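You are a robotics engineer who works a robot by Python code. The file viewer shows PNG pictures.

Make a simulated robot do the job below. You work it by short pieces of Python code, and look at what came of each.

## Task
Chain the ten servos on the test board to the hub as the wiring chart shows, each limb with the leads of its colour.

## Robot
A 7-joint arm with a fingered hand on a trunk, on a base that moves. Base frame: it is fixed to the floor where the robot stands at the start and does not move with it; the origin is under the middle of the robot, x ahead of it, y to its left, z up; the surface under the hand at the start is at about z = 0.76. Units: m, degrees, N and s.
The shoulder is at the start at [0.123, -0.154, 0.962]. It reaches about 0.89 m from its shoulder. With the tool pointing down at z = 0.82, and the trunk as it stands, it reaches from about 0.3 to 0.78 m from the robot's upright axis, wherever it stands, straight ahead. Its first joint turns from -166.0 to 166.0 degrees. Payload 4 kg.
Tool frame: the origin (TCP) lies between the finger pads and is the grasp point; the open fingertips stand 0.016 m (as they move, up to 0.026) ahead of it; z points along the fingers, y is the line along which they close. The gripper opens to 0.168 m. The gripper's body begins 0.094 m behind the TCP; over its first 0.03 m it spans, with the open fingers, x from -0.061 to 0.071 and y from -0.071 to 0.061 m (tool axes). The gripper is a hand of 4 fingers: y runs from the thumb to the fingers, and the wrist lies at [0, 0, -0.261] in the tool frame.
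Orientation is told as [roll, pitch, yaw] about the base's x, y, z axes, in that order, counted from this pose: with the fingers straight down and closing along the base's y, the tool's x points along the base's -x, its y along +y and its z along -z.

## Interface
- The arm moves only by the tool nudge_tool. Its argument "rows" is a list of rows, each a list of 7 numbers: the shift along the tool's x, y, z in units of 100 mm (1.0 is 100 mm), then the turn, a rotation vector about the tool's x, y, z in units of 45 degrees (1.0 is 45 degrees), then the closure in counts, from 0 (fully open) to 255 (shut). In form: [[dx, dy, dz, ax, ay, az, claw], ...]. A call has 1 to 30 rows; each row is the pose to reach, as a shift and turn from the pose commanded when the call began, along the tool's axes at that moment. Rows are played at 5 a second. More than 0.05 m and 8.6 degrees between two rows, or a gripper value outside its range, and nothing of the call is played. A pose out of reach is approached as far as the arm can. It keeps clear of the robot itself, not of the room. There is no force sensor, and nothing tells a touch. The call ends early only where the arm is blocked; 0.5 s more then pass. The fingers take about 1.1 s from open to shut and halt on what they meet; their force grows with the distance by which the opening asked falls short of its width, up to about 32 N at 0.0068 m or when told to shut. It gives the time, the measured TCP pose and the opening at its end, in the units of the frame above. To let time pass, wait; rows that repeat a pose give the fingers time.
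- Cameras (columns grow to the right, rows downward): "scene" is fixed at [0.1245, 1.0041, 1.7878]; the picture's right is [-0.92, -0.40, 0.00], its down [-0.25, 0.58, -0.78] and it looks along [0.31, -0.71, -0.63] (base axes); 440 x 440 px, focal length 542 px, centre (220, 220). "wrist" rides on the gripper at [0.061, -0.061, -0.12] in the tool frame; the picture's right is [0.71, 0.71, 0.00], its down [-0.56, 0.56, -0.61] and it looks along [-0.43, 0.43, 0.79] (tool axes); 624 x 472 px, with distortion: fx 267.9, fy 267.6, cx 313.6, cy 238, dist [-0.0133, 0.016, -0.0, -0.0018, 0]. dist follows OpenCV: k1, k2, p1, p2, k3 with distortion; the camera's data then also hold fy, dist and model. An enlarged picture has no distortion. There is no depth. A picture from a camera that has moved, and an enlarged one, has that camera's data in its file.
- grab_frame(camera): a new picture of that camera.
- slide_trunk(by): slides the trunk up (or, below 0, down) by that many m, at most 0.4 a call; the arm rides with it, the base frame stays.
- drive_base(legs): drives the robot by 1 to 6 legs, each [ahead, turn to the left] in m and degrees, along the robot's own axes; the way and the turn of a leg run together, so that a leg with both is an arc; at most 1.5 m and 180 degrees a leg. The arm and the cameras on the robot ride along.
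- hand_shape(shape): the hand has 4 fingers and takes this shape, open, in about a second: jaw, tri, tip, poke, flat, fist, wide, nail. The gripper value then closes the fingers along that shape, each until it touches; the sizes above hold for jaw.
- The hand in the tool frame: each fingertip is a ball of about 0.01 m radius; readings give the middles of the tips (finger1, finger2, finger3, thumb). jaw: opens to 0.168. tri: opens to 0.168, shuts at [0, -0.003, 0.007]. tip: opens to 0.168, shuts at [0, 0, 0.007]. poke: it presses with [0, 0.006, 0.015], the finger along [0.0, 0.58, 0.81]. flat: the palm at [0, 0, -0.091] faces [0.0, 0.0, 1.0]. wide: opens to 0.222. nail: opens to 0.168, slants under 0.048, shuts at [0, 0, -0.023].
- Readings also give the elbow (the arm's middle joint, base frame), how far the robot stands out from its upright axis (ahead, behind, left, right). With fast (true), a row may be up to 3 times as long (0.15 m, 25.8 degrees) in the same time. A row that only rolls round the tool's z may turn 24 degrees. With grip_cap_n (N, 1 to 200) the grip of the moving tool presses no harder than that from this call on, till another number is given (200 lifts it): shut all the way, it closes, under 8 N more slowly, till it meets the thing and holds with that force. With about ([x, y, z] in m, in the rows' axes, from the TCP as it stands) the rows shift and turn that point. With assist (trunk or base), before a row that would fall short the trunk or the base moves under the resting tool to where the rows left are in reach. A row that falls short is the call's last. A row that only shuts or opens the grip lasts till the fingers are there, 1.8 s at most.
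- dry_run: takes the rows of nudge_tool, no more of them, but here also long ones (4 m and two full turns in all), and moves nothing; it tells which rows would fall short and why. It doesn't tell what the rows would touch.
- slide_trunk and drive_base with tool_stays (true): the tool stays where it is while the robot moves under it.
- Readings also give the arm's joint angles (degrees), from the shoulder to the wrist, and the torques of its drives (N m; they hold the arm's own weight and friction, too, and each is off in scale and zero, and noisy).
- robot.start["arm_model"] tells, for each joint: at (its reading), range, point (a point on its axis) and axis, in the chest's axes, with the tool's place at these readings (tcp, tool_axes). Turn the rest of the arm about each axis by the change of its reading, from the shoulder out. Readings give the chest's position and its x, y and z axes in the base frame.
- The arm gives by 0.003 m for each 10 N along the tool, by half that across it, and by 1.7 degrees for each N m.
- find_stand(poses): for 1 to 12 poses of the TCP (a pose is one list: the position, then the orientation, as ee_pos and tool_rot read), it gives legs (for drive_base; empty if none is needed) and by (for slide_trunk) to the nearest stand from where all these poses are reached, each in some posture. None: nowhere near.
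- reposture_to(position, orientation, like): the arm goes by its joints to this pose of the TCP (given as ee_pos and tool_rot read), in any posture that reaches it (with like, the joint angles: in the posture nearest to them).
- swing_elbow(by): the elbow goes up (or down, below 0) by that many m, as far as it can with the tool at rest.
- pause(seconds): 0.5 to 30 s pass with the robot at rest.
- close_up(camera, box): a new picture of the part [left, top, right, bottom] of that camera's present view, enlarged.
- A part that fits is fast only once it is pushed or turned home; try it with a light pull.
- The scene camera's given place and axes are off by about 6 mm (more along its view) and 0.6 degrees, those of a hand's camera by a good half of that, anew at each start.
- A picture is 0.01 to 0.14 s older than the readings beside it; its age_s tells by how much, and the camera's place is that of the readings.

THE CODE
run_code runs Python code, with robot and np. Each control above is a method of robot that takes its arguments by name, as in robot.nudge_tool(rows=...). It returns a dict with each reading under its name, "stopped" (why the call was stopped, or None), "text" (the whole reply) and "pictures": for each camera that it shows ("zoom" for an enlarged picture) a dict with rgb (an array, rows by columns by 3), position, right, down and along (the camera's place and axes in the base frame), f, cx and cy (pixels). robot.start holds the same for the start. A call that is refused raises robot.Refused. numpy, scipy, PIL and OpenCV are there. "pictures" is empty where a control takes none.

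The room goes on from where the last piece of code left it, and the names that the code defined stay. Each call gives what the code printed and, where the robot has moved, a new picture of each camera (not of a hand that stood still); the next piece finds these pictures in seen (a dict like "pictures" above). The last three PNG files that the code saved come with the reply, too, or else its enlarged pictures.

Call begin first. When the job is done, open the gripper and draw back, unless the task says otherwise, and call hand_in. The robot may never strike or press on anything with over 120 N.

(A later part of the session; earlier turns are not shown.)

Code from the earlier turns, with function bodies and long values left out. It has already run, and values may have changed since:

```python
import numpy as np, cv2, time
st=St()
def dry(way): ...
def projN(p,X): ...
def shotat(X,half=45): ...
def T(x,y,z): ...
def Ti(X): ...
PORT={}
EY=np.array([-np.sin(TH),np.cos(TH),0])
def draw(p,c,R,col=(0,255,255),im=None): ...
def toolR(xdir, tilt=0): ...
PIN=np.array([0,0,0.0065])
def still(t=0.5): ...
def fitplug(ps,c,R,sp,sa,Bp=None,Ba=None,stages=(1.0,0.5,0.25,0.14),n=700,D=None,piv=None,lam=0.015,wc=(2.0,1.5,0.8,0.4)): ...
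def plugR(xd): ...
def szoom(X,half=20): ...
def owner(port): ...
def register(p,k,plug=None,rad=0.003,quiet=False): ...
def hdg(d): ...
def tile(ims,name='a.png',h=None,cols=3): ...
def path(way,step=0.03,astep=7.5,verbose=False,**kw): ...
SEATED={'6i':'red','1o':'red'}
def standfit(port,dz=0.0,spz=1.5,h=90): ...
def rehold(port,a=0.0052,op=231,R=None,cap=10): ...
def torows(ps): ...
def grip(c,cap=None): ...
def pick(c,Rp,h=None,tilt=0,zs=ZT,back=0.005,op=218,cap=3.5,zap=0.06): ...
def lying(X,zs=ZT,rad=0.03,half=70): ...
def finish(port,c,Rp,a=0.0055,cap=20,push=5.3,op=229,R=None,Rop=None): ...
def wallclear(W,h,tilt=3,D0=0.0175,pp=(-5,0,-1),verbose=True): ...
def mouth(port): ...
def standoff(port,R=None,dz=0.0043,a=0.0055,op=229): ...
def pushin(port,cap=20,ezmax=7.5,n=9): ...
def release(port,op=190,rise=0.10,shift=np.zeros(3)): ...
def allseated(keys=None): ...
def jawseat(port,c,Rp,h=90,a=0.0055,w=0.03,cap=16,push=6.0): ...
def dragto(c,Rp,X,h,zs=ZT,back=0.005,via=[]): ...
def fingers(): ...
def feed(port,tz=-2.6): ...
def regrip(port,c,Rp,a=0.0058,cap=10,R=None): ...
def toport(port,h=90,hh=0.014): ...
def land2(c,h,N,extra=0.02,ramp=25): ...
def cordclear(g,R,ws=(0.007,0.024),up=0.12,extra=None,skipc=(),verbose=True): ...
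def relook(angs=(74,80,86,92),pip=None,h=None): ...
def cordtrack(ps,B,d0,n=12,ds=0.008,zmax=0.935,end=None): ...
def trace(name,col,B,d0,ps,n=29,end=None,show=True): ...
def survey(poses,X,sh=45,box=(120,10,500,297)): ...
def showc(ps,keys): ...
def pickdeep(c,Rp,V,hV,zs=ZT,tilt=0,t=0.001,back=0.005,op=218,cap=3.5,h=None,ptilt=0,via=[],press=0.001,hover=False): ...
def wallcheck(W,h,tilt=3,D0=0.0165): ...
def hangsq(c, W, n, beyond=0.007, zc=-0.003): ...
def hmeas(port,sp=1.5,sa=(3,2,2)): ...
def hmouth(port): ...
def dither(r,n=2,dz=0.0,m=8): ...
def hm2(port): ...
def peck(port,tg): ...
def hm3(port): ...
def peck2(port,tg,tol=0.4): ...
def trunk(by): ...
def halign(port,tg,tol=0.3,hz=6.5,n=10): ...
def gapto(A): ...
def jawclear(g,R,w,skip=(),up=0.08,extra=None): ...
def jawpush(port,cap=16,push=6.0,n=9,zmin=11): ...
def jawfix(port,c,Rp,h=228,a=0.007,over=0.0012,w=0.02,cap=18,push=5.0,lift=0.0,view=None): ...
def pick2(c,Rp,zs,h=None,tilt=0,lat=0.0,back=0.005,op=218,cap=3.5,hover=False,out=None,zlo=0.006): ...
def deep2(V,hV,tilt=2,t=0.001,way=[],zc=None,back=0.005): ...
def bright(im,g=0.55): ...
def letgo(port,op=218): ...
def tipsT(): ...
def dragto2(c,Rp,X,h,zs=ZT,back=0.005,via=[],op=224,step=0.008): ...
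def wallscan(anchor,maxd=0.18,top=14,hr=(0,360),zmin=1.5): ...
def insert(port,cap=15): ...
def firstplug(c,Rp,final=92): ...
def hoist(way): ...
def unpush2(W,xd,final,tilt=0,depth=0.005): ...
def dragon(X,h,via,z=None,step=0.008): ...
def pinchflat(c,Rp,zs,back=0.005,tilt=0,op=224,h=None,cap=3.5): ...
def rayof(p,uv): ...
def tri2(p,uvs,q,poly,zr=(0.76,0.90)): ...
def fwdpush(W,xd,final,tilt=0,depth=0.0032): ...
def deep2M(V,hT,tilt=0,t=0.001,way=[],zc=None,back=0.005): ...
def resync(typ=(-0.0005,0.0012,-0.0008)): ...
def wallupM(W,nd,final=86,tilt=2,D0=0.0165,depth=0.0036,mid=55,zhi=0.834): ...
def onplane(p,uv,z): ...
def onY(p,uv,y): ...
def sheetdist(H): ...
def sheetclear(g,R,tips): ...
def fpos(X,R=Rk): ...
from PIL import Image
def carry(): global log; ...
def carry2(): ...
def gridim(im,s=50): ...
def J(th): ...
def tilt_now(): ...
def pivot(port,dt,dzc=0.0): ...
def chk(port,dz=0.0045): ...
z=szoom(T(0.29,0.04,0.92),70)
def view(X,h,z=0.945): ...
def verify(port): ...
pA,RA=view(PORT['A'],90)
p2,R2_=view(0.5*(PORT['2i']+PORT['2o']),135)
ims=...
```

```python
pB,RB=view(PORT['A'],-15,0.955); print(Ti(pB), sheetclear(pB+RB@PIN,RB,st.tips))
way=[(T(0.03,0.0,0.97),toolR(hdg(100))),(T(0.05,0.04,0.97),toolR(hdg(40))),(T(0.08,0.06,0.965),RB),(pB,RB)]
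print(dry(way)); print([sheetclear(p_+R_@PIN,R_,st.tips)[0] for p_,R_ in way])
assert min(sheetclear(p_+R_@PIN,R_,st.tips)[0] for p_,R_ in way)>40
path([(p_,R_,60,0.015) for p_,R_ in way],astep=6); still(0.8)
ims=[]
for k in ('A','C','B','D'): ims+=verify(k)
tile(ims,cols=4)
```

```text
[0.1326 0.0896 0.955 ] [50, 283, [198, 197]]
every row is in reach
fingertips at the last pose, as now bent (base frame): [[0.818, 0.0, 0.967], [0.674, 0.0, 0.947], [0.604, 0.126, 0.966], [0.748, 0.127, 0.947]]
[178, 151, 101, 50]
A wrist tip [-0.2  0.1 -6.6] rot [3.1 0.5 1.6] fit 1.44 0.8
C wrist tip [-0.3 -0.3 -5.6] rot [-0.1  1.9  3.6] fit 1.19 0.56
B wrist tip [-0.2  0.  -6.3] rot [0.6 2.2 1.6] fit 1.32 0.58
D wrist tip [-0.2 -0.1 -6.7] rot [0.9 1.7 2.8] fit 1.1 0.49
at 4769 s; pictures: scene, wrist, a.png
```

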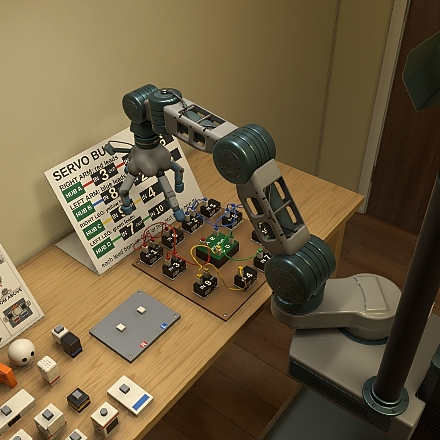

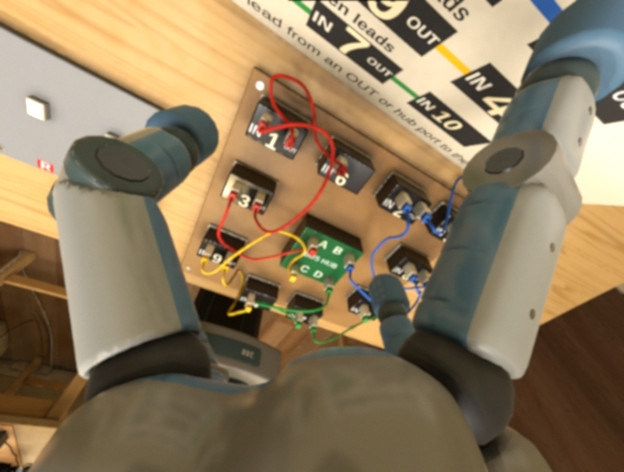

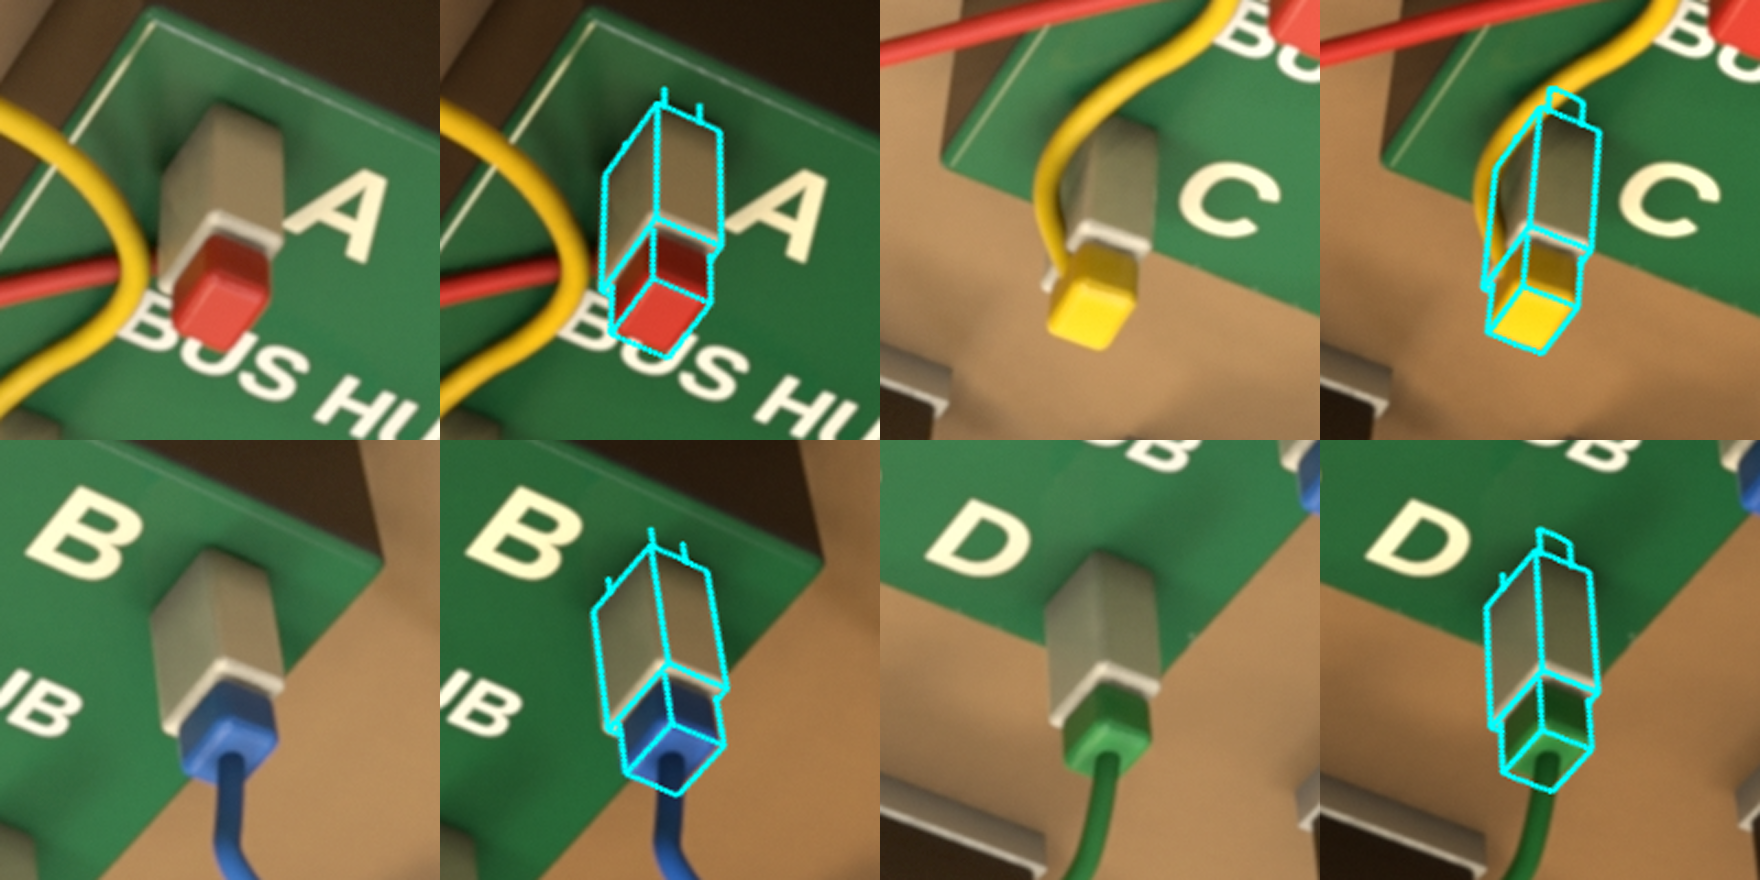

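```python
r1=shotat(T(0.10,0.09,0.83),75)
path([(T(0.06,0.05,0.99),RB,60,0.015),(T(0.02,0.0,1.0),toolR(hdg(45)),60,0.02),(T(0.0,-0.02,0.98),toolR(hdg(90)),60,0.02)],astep=6); still(0.6)
r2=shotat(T(0.08,-0.085,0.82),75)
path([(T(-0.05,-0.2,1.02),toolR(hdg(90)),0,0.025),(T(-0.13,-0.36,1.02),toolR(hdg(90)),0,0.025)]); still(3.0)
print(st.w, tipsT())
s0=robot.start['pictures']['scene']['rgb']; s1=robot.grab_frame(camera='scene')['pictures']['scene']['rgb']
tile([r1['rgb'],r2['rgb']],name='a.png',cols=2)
Image.fromarray(np.concatenate([s0,s1],1)).resize((1760,880),Image.LANCZOS).save('s.png')
d=np.abs(cv2.GaussianBlur(s0,(3,3),0).astype(int)-cv2.GaussianBlur(s1,(3,3),0)).max(2); Image.fromarray(np.clip(d*4,0,255).astype(np.uint8)).resize((880,880)).save('d.png')
```

```text
0.1679 [[-128, -233, 1032], [-33, -357, 1012], [-127, -482, 1030], [-222, -358, 1012]]
at 4782 s; pictures: scene, wrist, a.png, s.png, d.png
```

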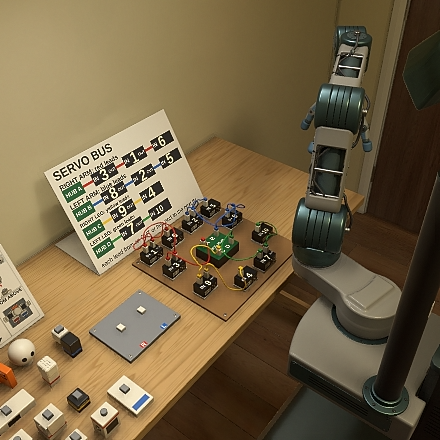

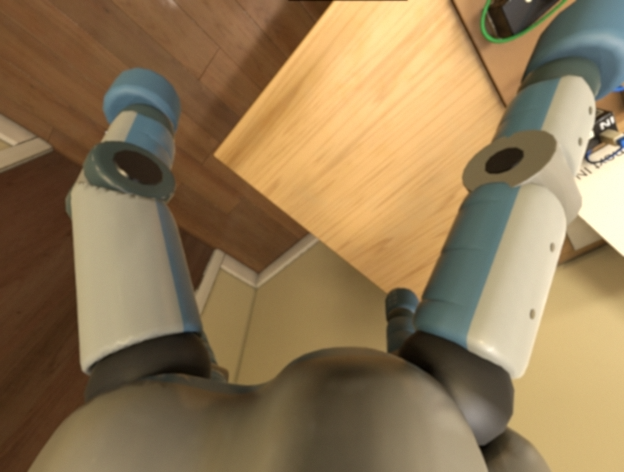

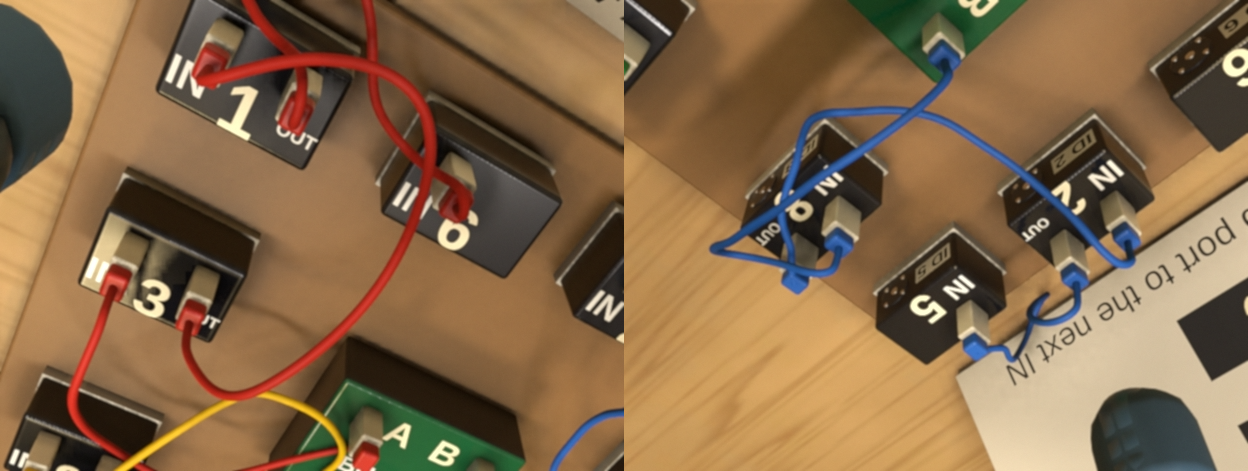

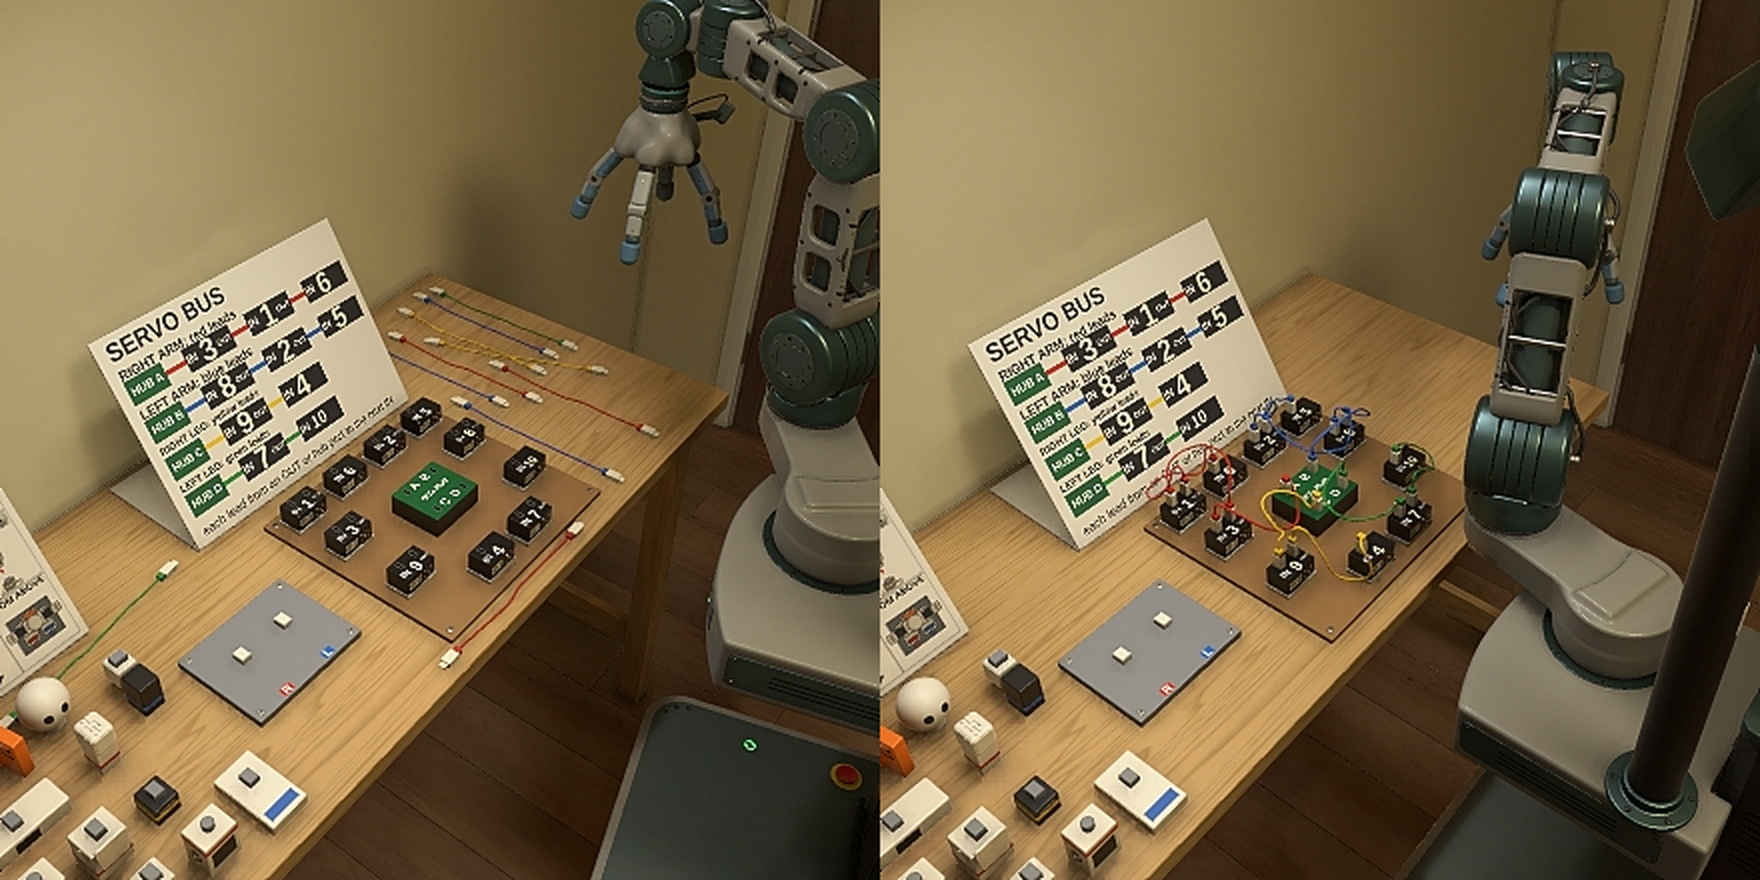

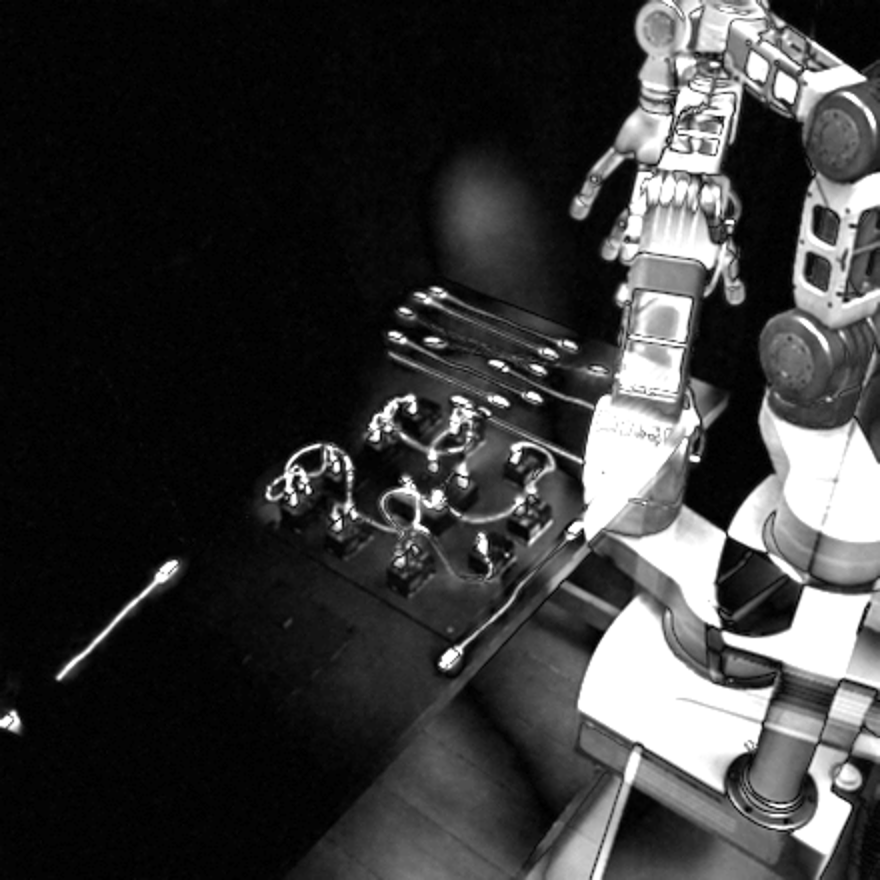

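```python
ims=allseated(); print(st.w)
```

```text
6i seat dz -0.4 tilt [-0.4 -0.4  0.4] fit 1.53 0.81
1o seat dz -0.1 tilt [-0.7 -1.1  1.5] fit 1.45 0.76
2o seat dz 0.6 tilt [-1.  -0.1  0.2] fit 1.18 0.69
5i seat dz -0.1 tilt [-0.1 -1.8  1.5] fit 1.42 0.77
2i seat dz 0.2 tilt [-0.3 -0.1  3.6] fit 1.49 0.77
1i seat dz -0.2 tilt [-0.2 -0.2 -1. ] fit 1.3 0.86
3o seat dz -0.6 tilt [-1.7 -1.3  1.2] fit 1.25 0.55
3i seat dz -0.6 tilt [-0.7 -1.1  1.3] fit 1.47 0.81
A seat dz 1.3 tilt [-0.6 -7.1  5.4] fit 1.07 0.64
8o seat dz -0.4 tilt [ 0.6 -2.2 -0.4] fit 1.06 0.26
9i seat dz 0.0 tilt [-2.7 -0.2  0.3] fit 1.29 0.8
C seat dz -0.6 tilt [-1.5 -1.   0. ] fit 1.29 0.52
9o seat dz -0.1 tilt [-1.1 -0.2 -0.1] fit 1.2 0.78
4i seat dz -0.3 tilt [-0.6 -1.   0.3] fit 1.26 0.49
8i seat dz -0.1 tilt [-0.7 -1.8  0.7] fit 1.44 0.5
B seat dz -0.4 tilt [-0.9 -1.6  0.8] fit 1.2 0.68
7i seat dz -0.2 tilt [-0.2 -1.5  0.6] fit 1.25 0.65
D seat dz -0.2 tilt [ 0.6 -1.2  0.4] fit 1.28 0.74
7o seat dz 1.4 tilt [ 1.6 -5.6  3.6] fit 1.07 0.83
10i seat dz -0.3 tilt [-0.  -1.6  0.9] fit 1.41 0.75
0.1679
at 4782 s; pictures: 7181_zoom.png, 7182_zoom.png, 7183_zoom.png
```

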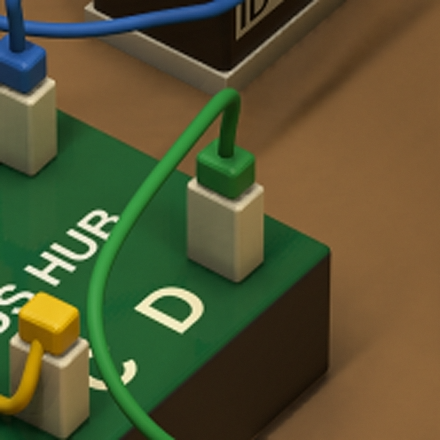

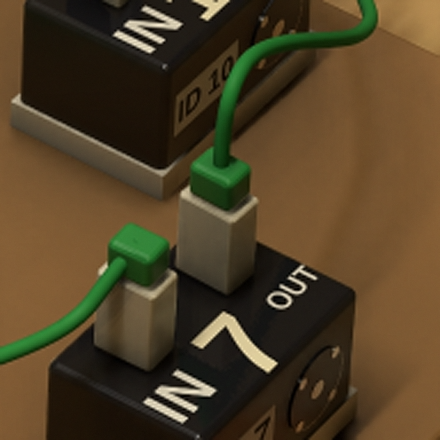

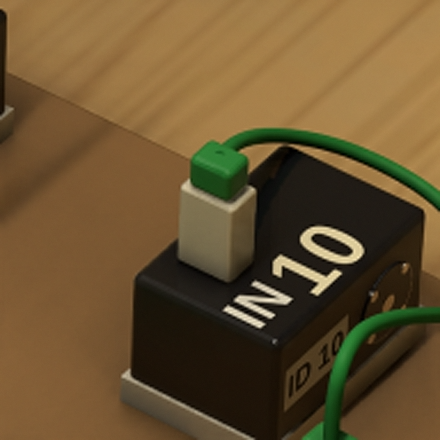

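```python
pC,RC=view(PORT['7o'],0,0.955); print(Ti(pC))
path([(T(-0.08,-0.2,1.02),toolR(hdg(60)),60,0.025),(pC+[0,0,0.04],RC,60,0.025),(pC,RC,60,0.012)],astep=6); still(0.8)
ims=[]
for k in ('7o','7i','10i','4i'): ims+=verify(k)
tile(ims,cols=4)
path([(pC+[0,0,0.05],RC,60,0.015),(T(-0.06,-0.2,1.02),toolR(hdg(60)),0,0.025),(T(-0.12,-0.35,1.02),toolR(hdg(90)),0,0.025)],astep=6); still(2.0); print(st.w,tipsT())
```

```text
[-0.0316  0.0316  0.955 ]
7o wrist tip [ 0.3 -0.4 -6.9] rot [2.1 1.3 1.5] fit 1.5 0.82
7i wrist tip [ 0.1 -0.1 -6.6] rot [0.5 0.6 0.3] fit 1.64 0.69
10i wrist tip [ 0.2 -0.1 -6.8] rot [-0.2  0.9 -0.4] fit 1.48 0.83
4i wrist tip [-0.   0.5 -7. ] rot [ 0.3 -0.6  0.5] fit 1.33 0.72
0.1675 [[-119, -224, 1032], [-26, -348, 1012], [-120, -472, 1031], [-213, -348, 1013]]
at 4794 s; pictures: scene, wrist, a.png
```

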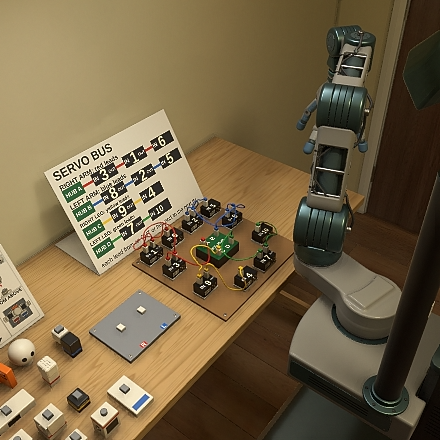

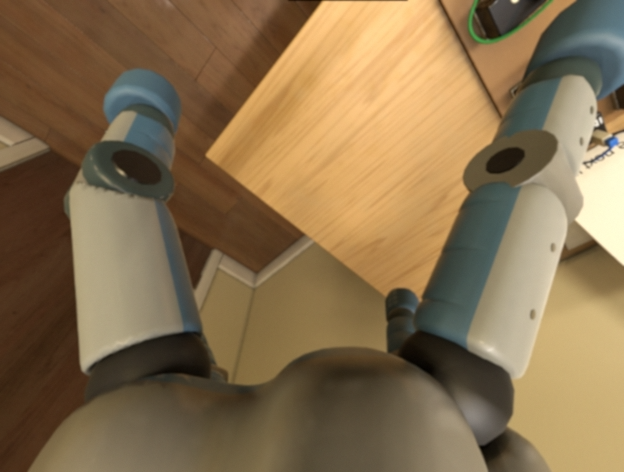

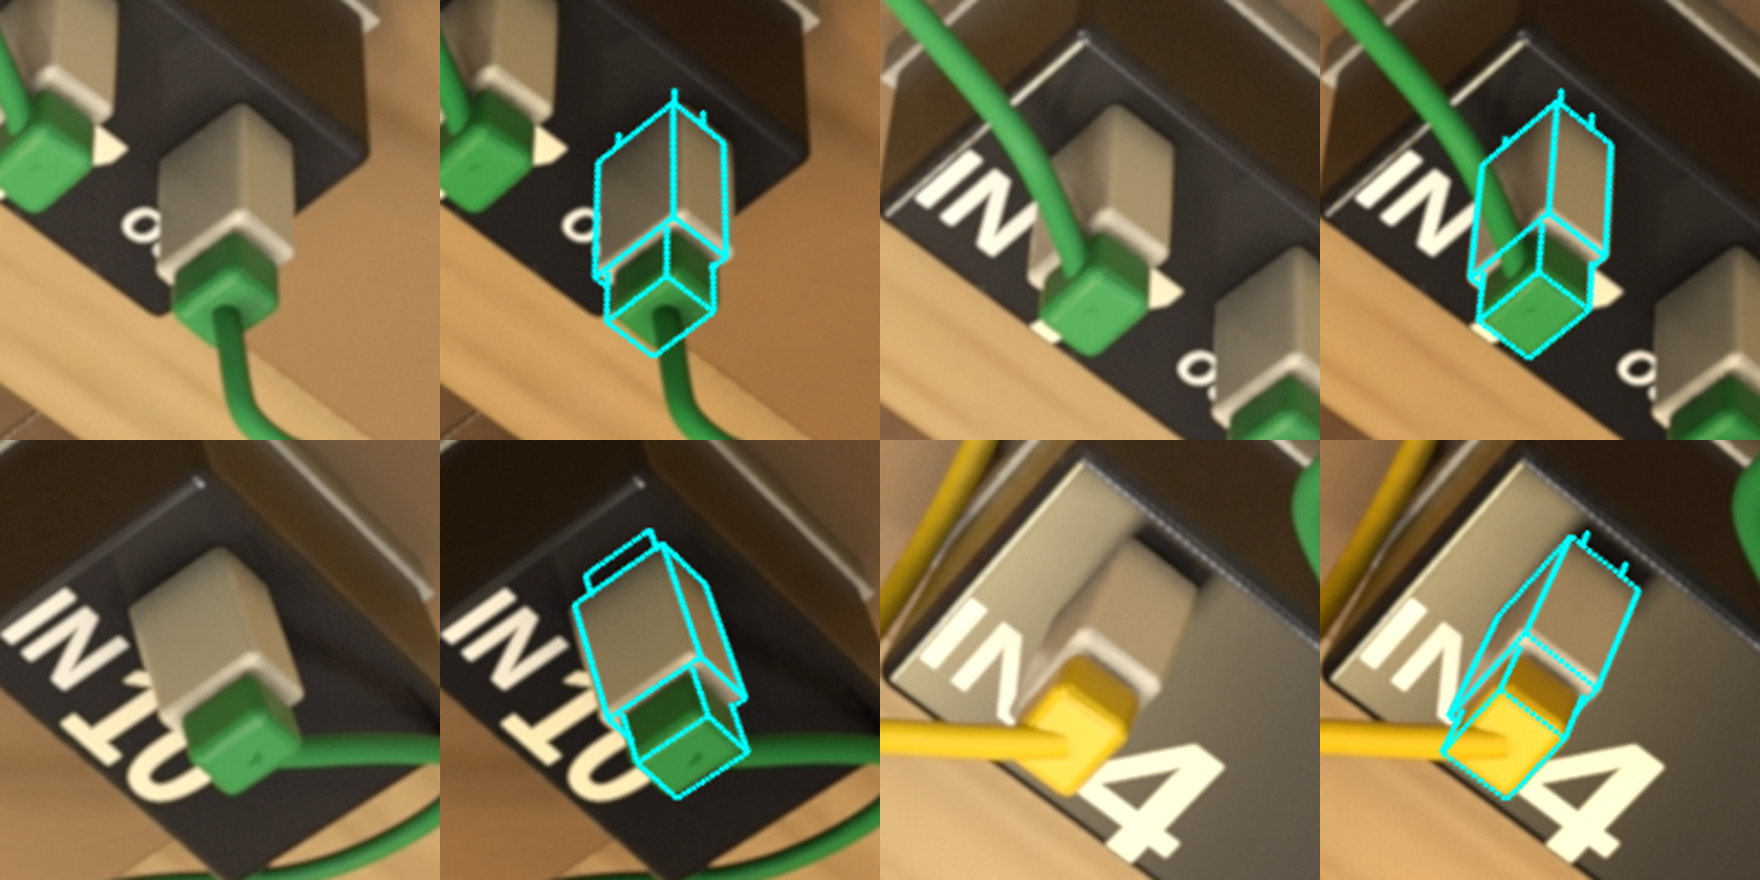

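Request:
hand_in()

```text
Handed in.
```

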